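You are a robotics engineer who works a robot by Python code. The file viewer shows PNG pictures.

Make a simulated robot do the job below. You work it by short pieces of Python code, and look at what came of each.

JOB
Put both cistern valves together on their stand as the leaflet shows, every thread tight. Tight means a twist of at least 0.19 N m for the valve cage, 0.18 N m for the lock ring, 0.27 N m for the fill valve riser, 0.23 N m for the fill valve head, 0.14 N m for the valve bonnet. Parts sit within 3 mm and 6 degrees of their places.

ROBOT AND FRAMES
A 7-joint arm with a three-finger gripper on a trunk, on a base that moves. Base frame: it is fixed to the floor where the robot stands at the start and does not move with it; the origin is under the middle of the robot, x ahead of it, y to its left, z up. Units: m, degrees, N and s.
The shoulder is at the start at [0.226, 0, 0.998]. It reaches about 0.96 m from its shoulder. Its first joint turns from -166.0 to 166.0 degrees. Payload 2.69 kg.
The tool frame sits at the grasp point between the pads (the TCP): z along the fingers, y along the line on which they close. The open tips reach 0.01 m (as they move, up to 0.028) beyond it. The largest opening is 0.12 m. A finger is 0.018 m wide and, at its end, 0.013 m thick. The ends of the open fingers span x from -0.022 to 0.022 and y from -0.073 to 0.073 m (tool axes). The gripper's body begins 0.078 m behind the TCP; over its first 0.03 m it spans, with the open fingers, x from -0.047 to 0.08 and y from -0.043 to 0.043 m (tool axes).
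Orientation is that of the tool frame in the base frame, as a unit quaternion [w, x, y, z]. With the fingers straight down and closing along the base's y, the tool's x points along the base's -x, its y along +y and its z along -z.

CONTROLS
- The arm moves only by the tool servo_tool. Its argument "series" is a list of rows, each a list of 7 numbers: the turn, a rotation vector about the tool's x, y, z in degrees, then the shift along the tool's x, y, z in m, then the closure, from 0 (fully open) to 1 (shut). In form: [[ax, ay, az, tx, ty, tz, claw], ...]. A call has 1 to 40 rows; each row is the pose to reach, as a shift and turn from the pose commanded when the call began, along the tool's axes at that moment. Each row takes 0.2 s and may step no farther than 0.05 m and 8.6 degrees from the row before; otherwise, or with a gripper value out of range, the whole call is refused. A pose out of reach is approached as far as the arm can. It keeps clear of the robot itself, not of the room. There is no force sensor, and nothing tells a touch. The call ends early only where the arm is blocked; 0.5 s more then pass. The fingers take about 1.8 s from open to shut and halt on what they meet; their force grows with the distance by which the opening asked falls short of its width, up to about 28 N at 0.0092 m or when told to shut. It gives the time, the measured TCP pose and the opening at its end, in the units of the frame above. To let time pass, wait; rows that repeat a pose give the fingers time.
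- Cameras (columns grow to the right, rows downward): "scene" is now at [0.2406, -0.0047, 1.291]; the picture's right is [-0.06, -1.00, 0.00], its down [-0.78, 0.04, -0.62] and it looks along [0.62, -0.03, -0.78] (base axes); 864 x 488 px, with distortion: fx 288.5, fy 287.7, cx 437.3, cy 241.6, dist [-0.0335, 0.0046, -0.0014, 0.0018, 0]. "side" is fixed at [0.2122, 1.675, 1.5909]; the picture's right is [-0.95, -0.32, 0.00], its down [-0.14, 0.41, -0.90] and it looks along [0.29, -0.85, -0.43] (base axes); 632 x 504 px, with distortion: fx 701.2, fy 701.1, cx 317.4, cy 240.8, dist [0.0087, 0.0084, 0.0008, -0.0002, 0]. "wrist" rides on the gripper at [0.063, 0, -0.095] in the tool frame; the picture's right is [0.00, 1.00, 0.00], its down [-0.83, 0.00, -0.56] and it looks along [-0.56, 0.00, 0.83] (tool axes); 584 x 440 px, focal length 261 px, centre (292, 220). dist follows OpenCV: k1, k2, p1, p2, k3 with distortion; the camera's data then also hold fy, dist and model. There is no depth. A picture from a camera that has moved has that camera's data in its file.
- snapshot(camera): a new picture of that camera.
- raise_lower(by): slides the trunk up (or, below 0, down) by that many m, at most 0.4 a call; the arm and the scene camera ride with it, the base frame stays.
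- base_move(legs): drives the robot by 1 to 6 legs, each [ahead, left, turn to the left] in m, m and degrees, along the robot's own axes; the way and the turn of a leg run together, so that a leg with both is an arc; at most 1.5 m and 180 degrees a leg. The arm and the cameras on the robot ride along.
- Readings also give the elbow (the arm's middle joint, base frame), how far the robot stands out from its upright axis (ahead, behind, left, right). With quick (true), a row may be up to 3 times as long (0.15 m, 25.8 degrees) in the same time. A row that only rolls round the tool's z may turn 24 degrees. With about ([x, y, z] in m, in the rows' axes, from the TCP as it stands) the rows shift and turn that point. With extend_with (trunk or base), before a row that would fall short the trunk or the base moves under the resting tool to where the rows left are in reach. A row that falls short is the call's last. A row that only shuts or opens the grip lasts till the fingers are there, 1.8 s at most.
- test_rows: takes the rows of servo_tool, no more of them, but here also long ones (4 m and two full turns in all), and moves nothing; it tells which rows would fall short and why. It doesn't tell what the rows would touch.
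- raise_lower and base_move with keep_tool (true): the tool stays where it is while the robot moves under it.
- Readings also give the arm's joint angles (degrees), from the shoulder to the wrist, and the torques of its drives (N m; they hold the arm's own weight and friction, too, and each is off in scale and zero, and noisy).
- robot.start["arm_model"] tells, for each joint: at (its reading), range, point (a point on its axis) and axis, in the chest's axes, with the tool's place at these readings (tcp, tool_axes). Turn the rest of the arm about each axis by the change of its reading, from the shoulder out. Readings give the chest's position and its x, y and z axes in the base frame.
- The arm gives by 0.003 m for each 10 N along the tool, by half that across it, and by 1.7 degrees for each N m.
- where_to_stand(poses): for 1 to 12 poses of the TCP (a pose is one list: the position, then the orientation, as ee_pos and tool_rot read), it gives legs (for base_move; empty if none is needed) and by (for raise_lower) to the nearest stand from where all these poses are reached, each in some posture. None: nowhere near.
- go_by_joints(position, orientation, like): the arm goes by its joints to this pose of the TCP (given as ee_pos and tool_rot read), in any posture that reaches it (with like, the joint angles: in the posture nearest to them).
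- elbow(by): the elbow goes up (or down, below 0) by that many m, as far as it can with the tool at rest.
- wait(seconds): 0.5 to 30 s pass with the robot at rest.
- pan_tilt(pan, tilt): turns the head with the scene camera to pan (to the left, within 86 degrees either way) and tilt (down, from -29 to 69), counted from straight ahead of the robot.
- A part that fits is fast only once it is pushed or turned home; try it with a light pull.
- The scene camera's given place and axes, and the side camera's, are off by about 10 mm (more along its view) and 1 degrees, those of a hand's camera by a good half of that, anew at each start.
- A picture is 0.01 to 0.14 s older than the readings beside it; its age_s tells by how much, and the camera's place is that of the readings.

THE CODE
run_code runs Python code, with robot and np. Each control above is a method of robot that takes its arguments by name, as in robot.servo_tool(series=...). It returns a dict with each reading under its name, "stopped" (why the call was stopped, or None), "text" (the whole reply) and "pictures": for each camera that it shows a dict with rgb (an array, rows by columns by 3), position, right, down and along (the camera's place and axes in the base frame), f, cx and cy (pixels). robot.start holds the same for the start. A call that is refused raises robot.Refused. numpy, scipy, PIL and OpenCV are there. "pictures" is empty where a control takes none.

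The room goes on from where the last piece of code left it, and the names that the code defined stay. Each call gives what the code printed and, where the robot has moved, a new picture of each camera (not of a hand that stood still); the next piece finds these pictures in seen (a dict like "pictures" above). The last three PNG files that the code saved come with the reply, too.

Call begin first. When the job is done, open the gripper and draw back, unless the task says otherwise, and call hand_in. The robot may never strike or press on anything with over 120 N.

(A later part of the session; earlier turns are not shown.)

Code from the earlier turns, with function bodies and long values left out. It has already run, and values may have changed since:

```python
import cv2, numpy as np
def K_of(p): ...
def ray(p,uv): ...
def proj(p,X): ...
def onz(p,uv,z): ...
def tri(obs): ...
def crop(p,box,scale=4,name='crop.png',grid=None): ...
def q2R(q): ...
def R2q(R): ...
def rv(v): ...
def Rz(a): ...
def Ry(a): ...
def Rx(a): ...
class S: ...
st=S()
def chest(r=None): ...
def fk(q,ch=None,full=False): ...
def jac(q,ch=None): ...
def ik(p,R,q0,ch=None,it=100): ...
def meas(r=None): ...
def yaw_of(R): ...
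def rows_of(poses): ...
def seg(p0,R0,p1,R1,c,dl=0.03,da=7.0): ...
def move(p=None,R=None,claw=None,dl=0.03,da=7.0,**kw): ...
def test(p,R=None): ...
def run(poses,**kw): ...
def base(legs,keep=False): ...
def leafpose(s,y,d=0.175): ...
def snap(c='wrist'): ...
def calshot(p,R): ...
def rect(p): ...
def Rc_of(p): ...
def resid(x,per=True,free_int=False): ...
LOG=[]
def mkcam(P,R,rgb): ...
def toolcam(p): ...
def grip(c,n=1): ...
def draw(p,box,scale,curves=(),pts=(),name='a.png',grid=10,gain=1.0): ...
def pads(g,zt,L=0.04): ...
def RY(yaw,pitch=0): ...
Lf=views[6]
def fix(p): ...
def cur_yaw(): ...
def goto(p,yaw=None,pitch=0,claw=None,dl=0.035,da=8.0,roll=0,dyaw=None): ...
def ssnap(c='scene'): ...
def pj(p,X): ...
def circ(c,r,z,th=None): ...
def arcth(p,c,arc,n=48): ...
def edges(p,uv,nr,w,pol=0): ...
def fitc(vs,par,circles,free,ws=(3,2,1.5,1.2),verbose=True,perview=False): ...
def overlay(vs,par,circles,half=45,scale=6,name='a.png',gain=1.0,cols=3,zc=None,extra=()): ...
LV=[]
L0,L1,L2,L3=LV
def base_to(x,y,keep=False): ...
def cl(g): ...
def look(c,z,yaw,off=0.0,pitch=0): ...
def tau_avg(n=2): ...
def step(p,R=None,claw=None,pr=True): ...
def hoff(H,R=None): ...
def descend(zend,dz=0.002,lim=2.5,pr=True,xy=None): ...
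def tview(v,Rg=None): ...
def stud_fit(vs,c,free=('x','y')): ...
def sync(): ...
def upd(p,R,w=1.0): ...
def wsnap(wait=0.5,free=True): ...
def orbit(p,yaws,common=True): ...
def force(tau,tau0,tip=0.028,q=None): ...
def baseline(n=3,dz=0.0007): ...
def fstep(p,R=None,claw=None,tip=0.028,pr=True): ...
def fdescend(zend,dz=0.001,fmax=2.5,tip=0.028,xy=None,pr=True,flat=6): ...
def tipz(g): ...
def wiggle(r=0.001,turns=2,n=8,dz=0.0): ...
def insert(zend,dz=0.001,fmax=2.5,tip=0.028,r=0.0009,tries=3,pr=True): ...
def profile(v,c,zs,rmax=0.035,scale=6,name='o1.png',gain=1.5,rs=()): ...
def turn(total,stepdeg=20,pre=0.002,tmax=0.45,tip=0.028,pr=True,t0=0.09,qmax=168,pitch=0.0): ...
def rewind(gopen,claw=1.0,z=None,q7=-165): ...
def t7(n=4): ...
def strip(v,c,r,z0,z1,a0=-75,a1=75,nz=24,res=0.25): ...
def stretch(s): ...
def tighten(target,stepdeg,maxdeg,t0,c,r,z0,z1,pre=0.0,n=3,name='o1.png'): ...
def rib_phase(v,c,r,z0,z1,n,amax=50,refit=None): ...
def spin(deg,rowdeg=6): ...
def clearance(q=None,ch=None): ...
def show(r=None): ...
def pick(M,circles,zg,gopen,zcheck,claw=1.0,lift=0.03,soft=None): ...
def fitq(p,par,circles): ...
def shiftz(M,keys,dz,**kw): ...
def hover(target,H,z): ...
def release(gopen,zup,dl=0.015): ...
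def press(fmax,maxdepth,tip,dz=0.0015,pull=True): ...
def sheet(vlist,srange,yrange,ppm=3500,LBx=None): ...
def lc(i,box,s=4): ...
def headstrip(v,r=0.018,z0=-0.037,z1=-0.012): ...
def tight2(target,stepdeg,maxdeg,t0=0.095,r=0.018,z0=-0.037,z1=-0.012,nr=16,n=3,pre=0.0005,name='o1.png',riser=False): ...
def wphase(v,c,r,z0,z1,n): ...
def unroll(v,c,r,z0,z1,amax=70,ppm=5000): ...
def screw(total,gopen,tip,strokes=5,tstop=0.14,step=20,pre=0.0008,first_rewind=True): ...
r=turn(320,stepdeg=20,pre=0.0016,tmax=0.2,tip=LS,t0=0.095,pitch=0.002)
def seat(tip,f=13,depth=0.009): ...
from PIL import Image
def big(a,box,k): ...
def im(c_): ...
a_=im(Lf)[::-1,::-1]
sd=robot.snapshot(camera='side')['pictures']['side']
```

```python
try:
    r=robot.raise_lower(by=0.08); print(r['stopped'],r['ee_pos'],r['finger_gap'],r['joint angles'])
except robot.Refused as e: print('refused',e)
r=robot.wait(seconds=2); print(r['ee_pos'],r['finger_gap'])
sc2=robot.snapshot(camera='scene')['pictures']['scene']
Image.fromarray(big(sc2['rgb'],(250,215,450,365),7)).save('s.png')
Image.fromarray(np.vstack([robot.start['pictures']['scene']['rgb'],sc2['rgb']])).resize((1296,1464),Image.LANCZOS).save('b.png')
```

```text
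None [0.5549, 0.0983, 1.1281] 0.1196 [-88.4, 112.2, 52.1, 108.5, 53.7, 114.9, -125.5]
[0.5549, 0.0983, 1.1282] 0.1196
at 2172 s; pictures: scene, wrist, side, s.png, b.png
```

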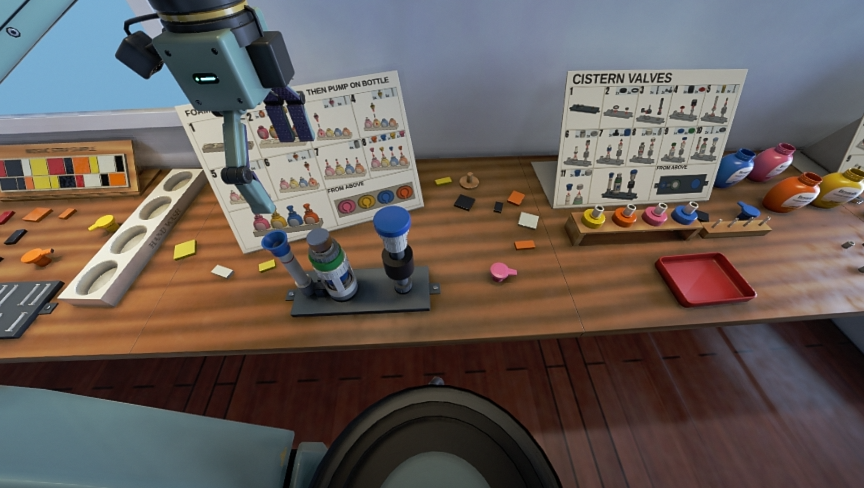

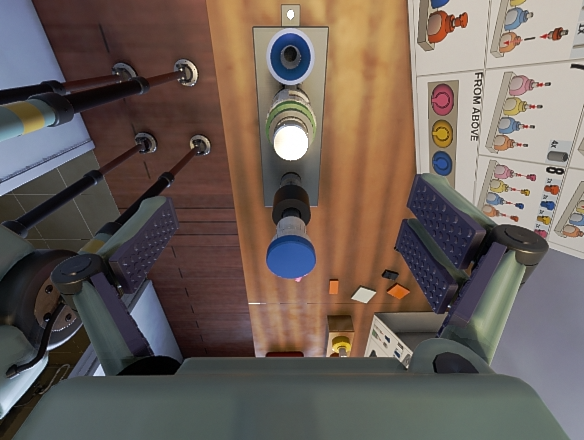

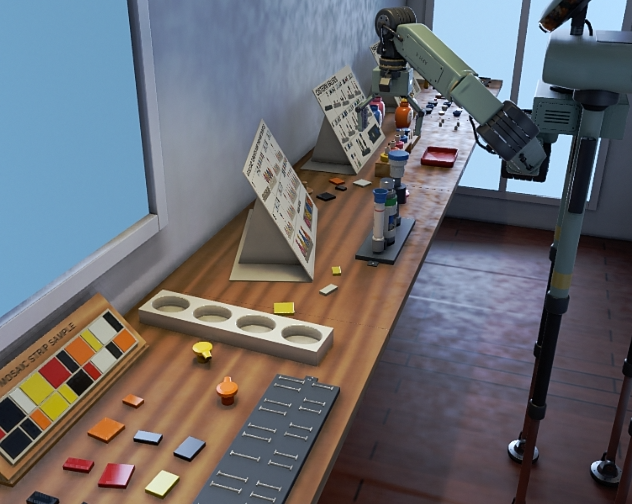

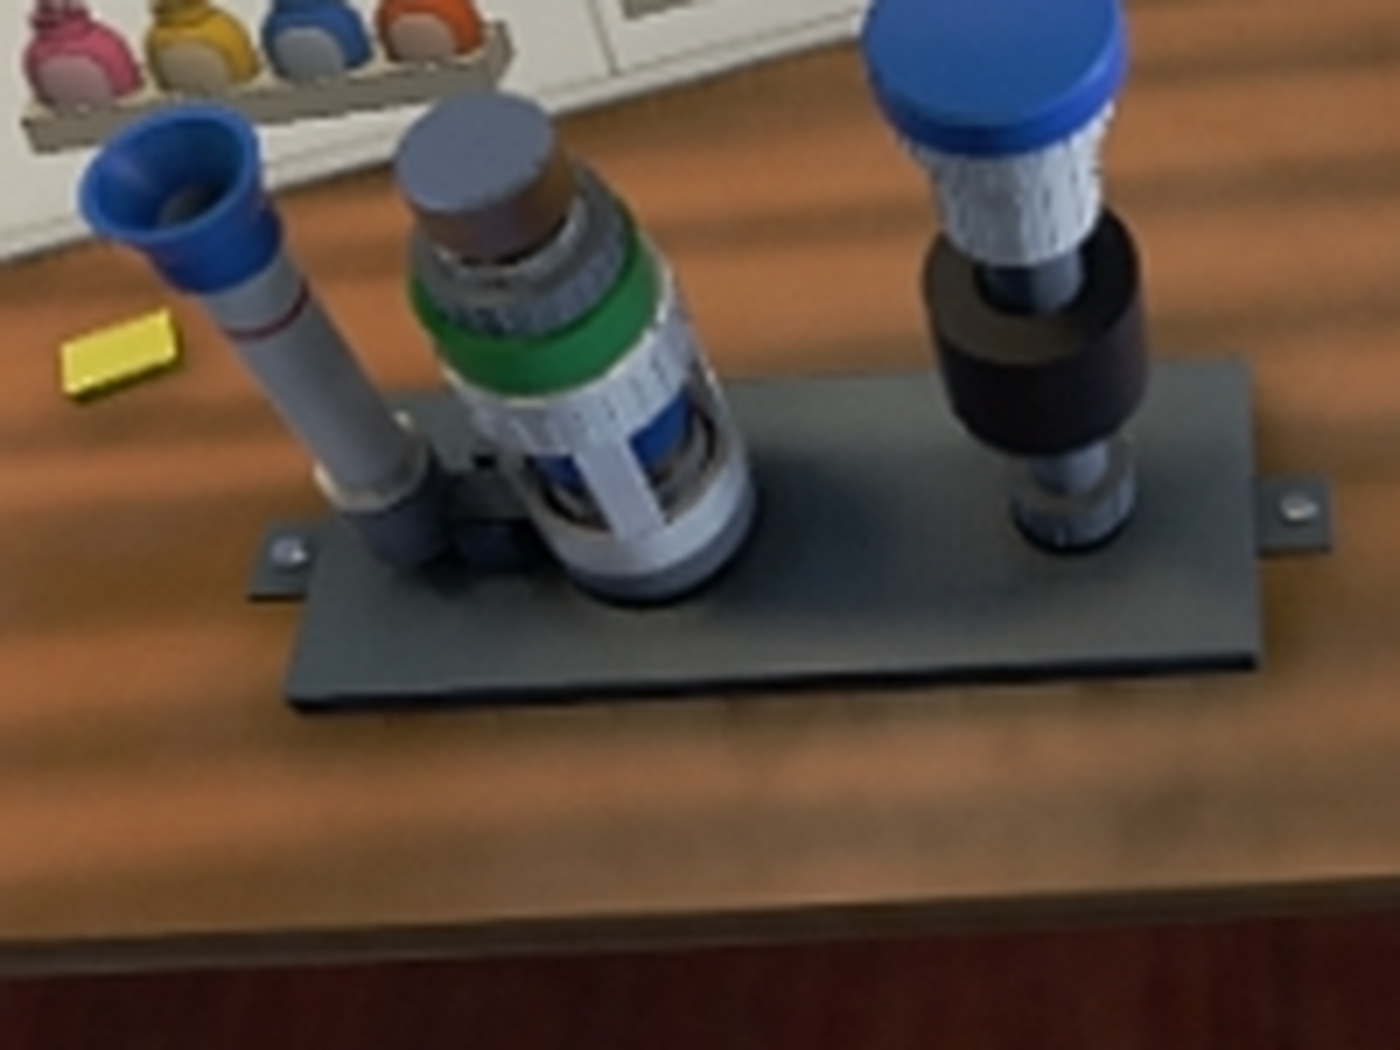

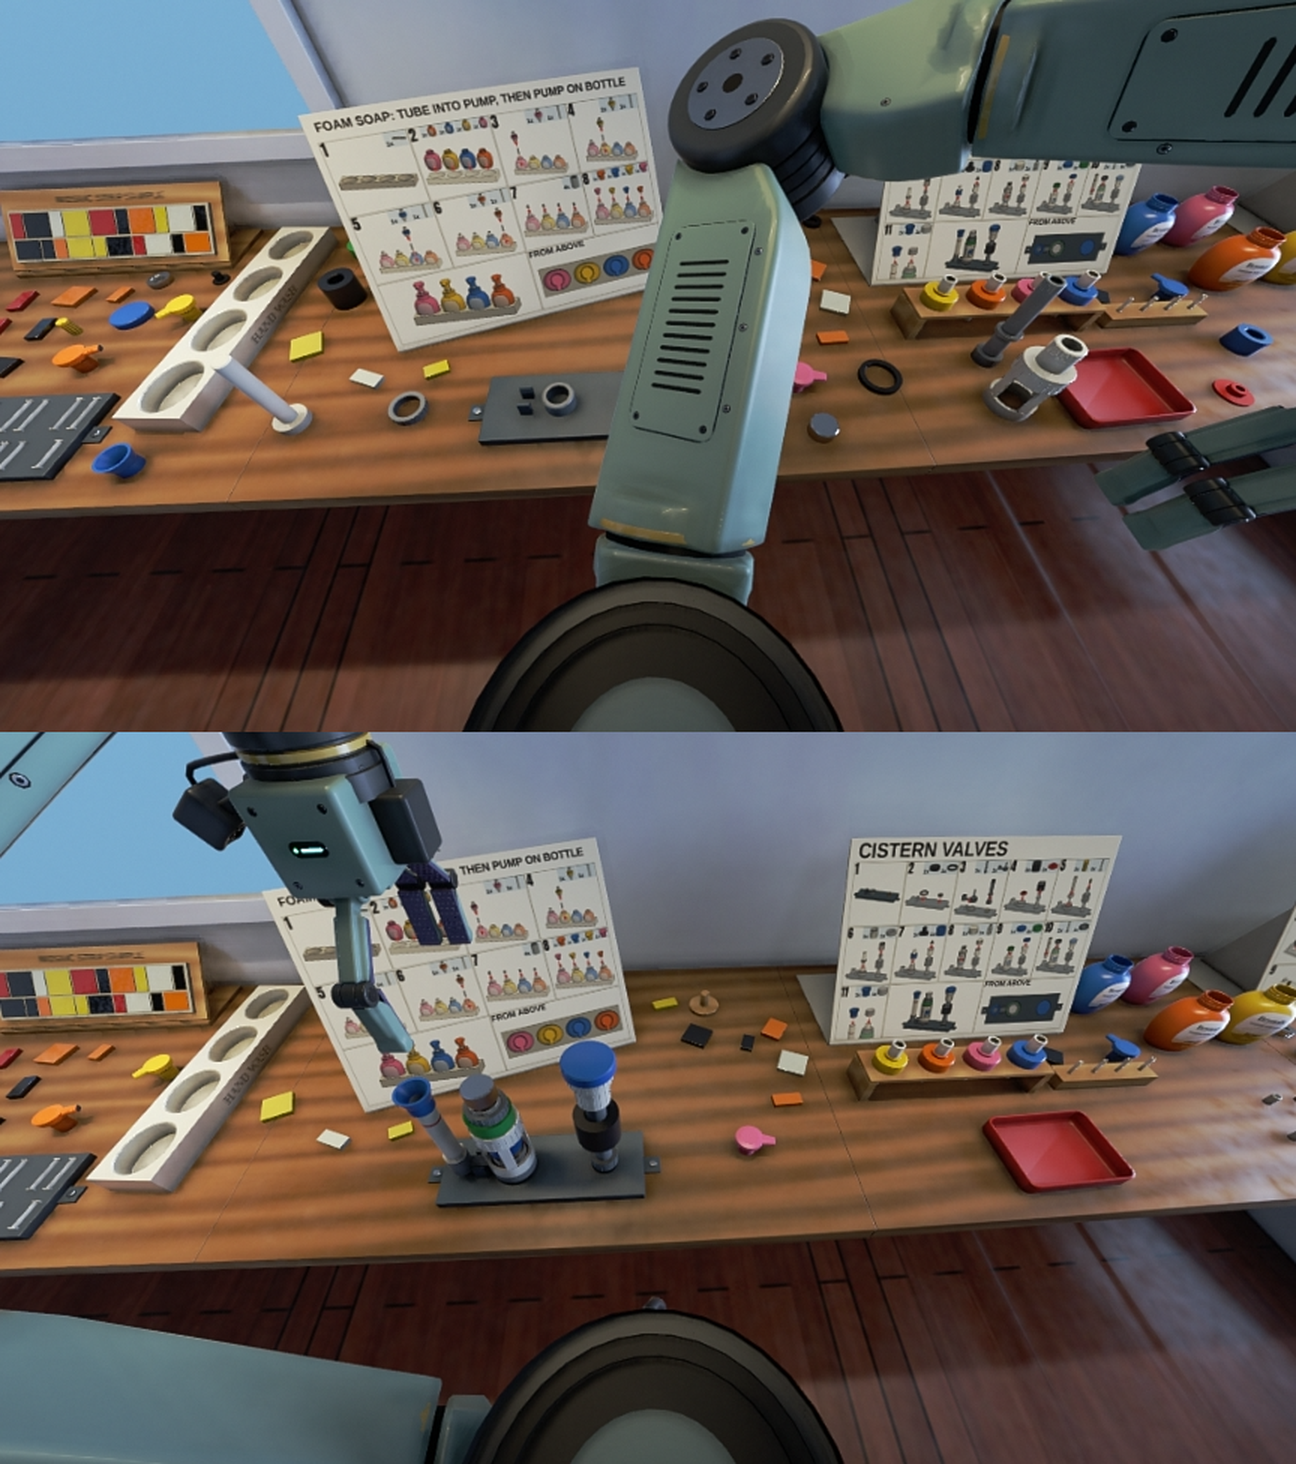

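```python
st.bad=False; st.r=r; sync()
move([0.555,0.10,1.115],dl=0.02)
r=move([0.53,0.28,1.115],dl=0.025)
print(r['stopped'],r['ee_pos'],r['joint angles'])
r=robot.base_move(legs=[[-0.06,0,0]]); print(r['stopped'],r['ee_pos'],r['finger_gap'],r['robot x, y, heading'])
r=robot.wait(seconds=2)
sc2=robot.snapshot(camera='scene')['pictures']['scene']
Image.fromarray(big(sc2['rgb'],(260,165,460,305),7)).save('s.png')
```

```text
None [0.5293, 0.2805, 1.1159] [-101.2, 111.3, 61.0, 92.8, 64.5, 115.8, -92.6]
None [0.4673, 0.2801, 1.1168] 0.1196 [-0.0379, -0.0645, 0.2]
at 2179 s; pictures: scene, wrist, side, s.png
```

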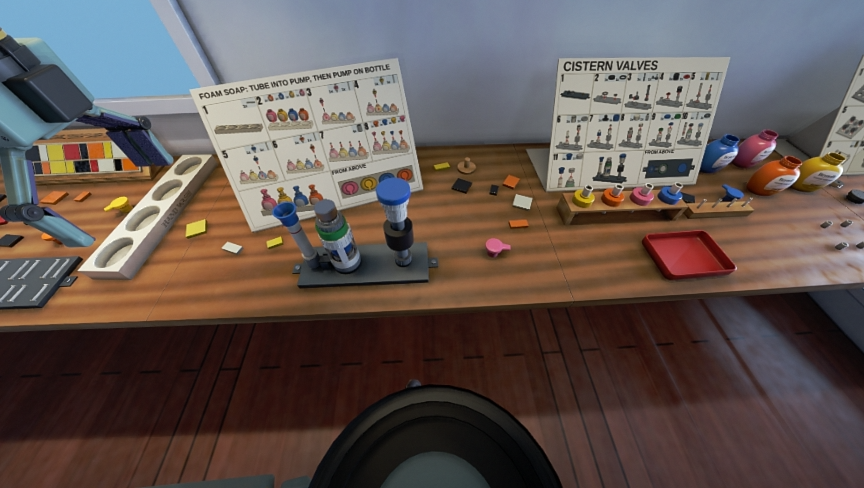

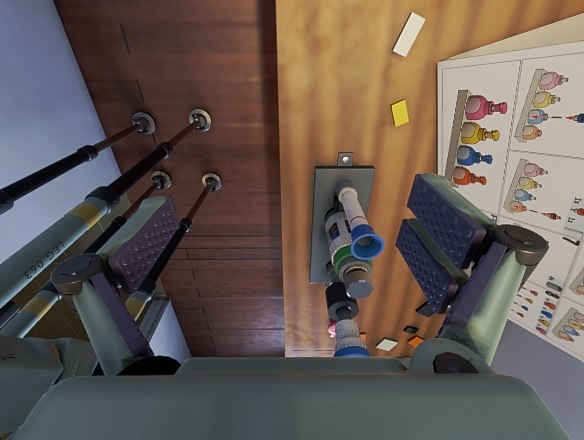

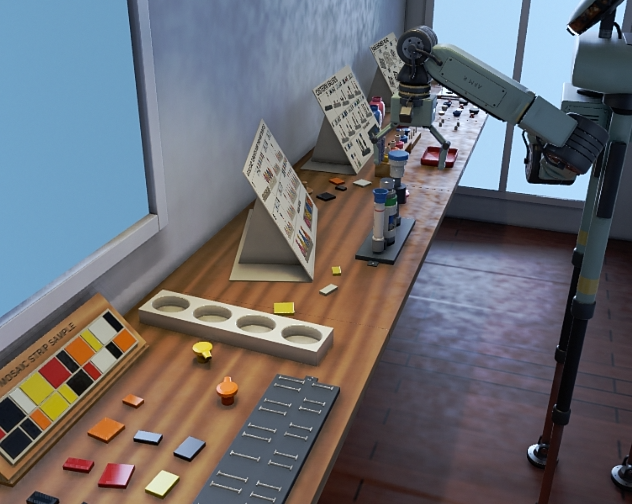

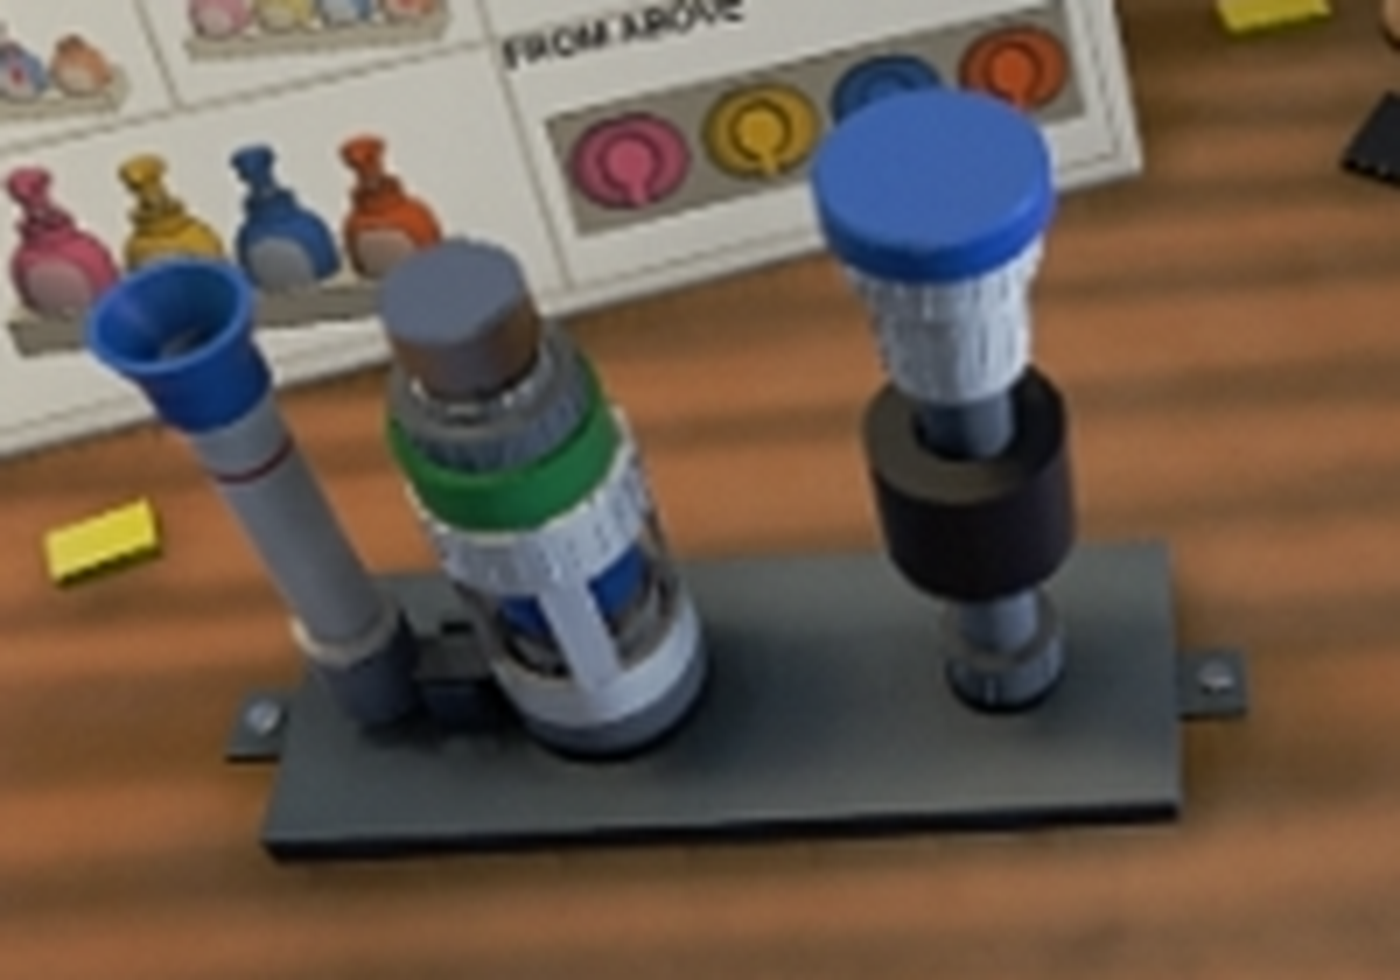

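Request:
hand_in()

```text
Handed in.
```

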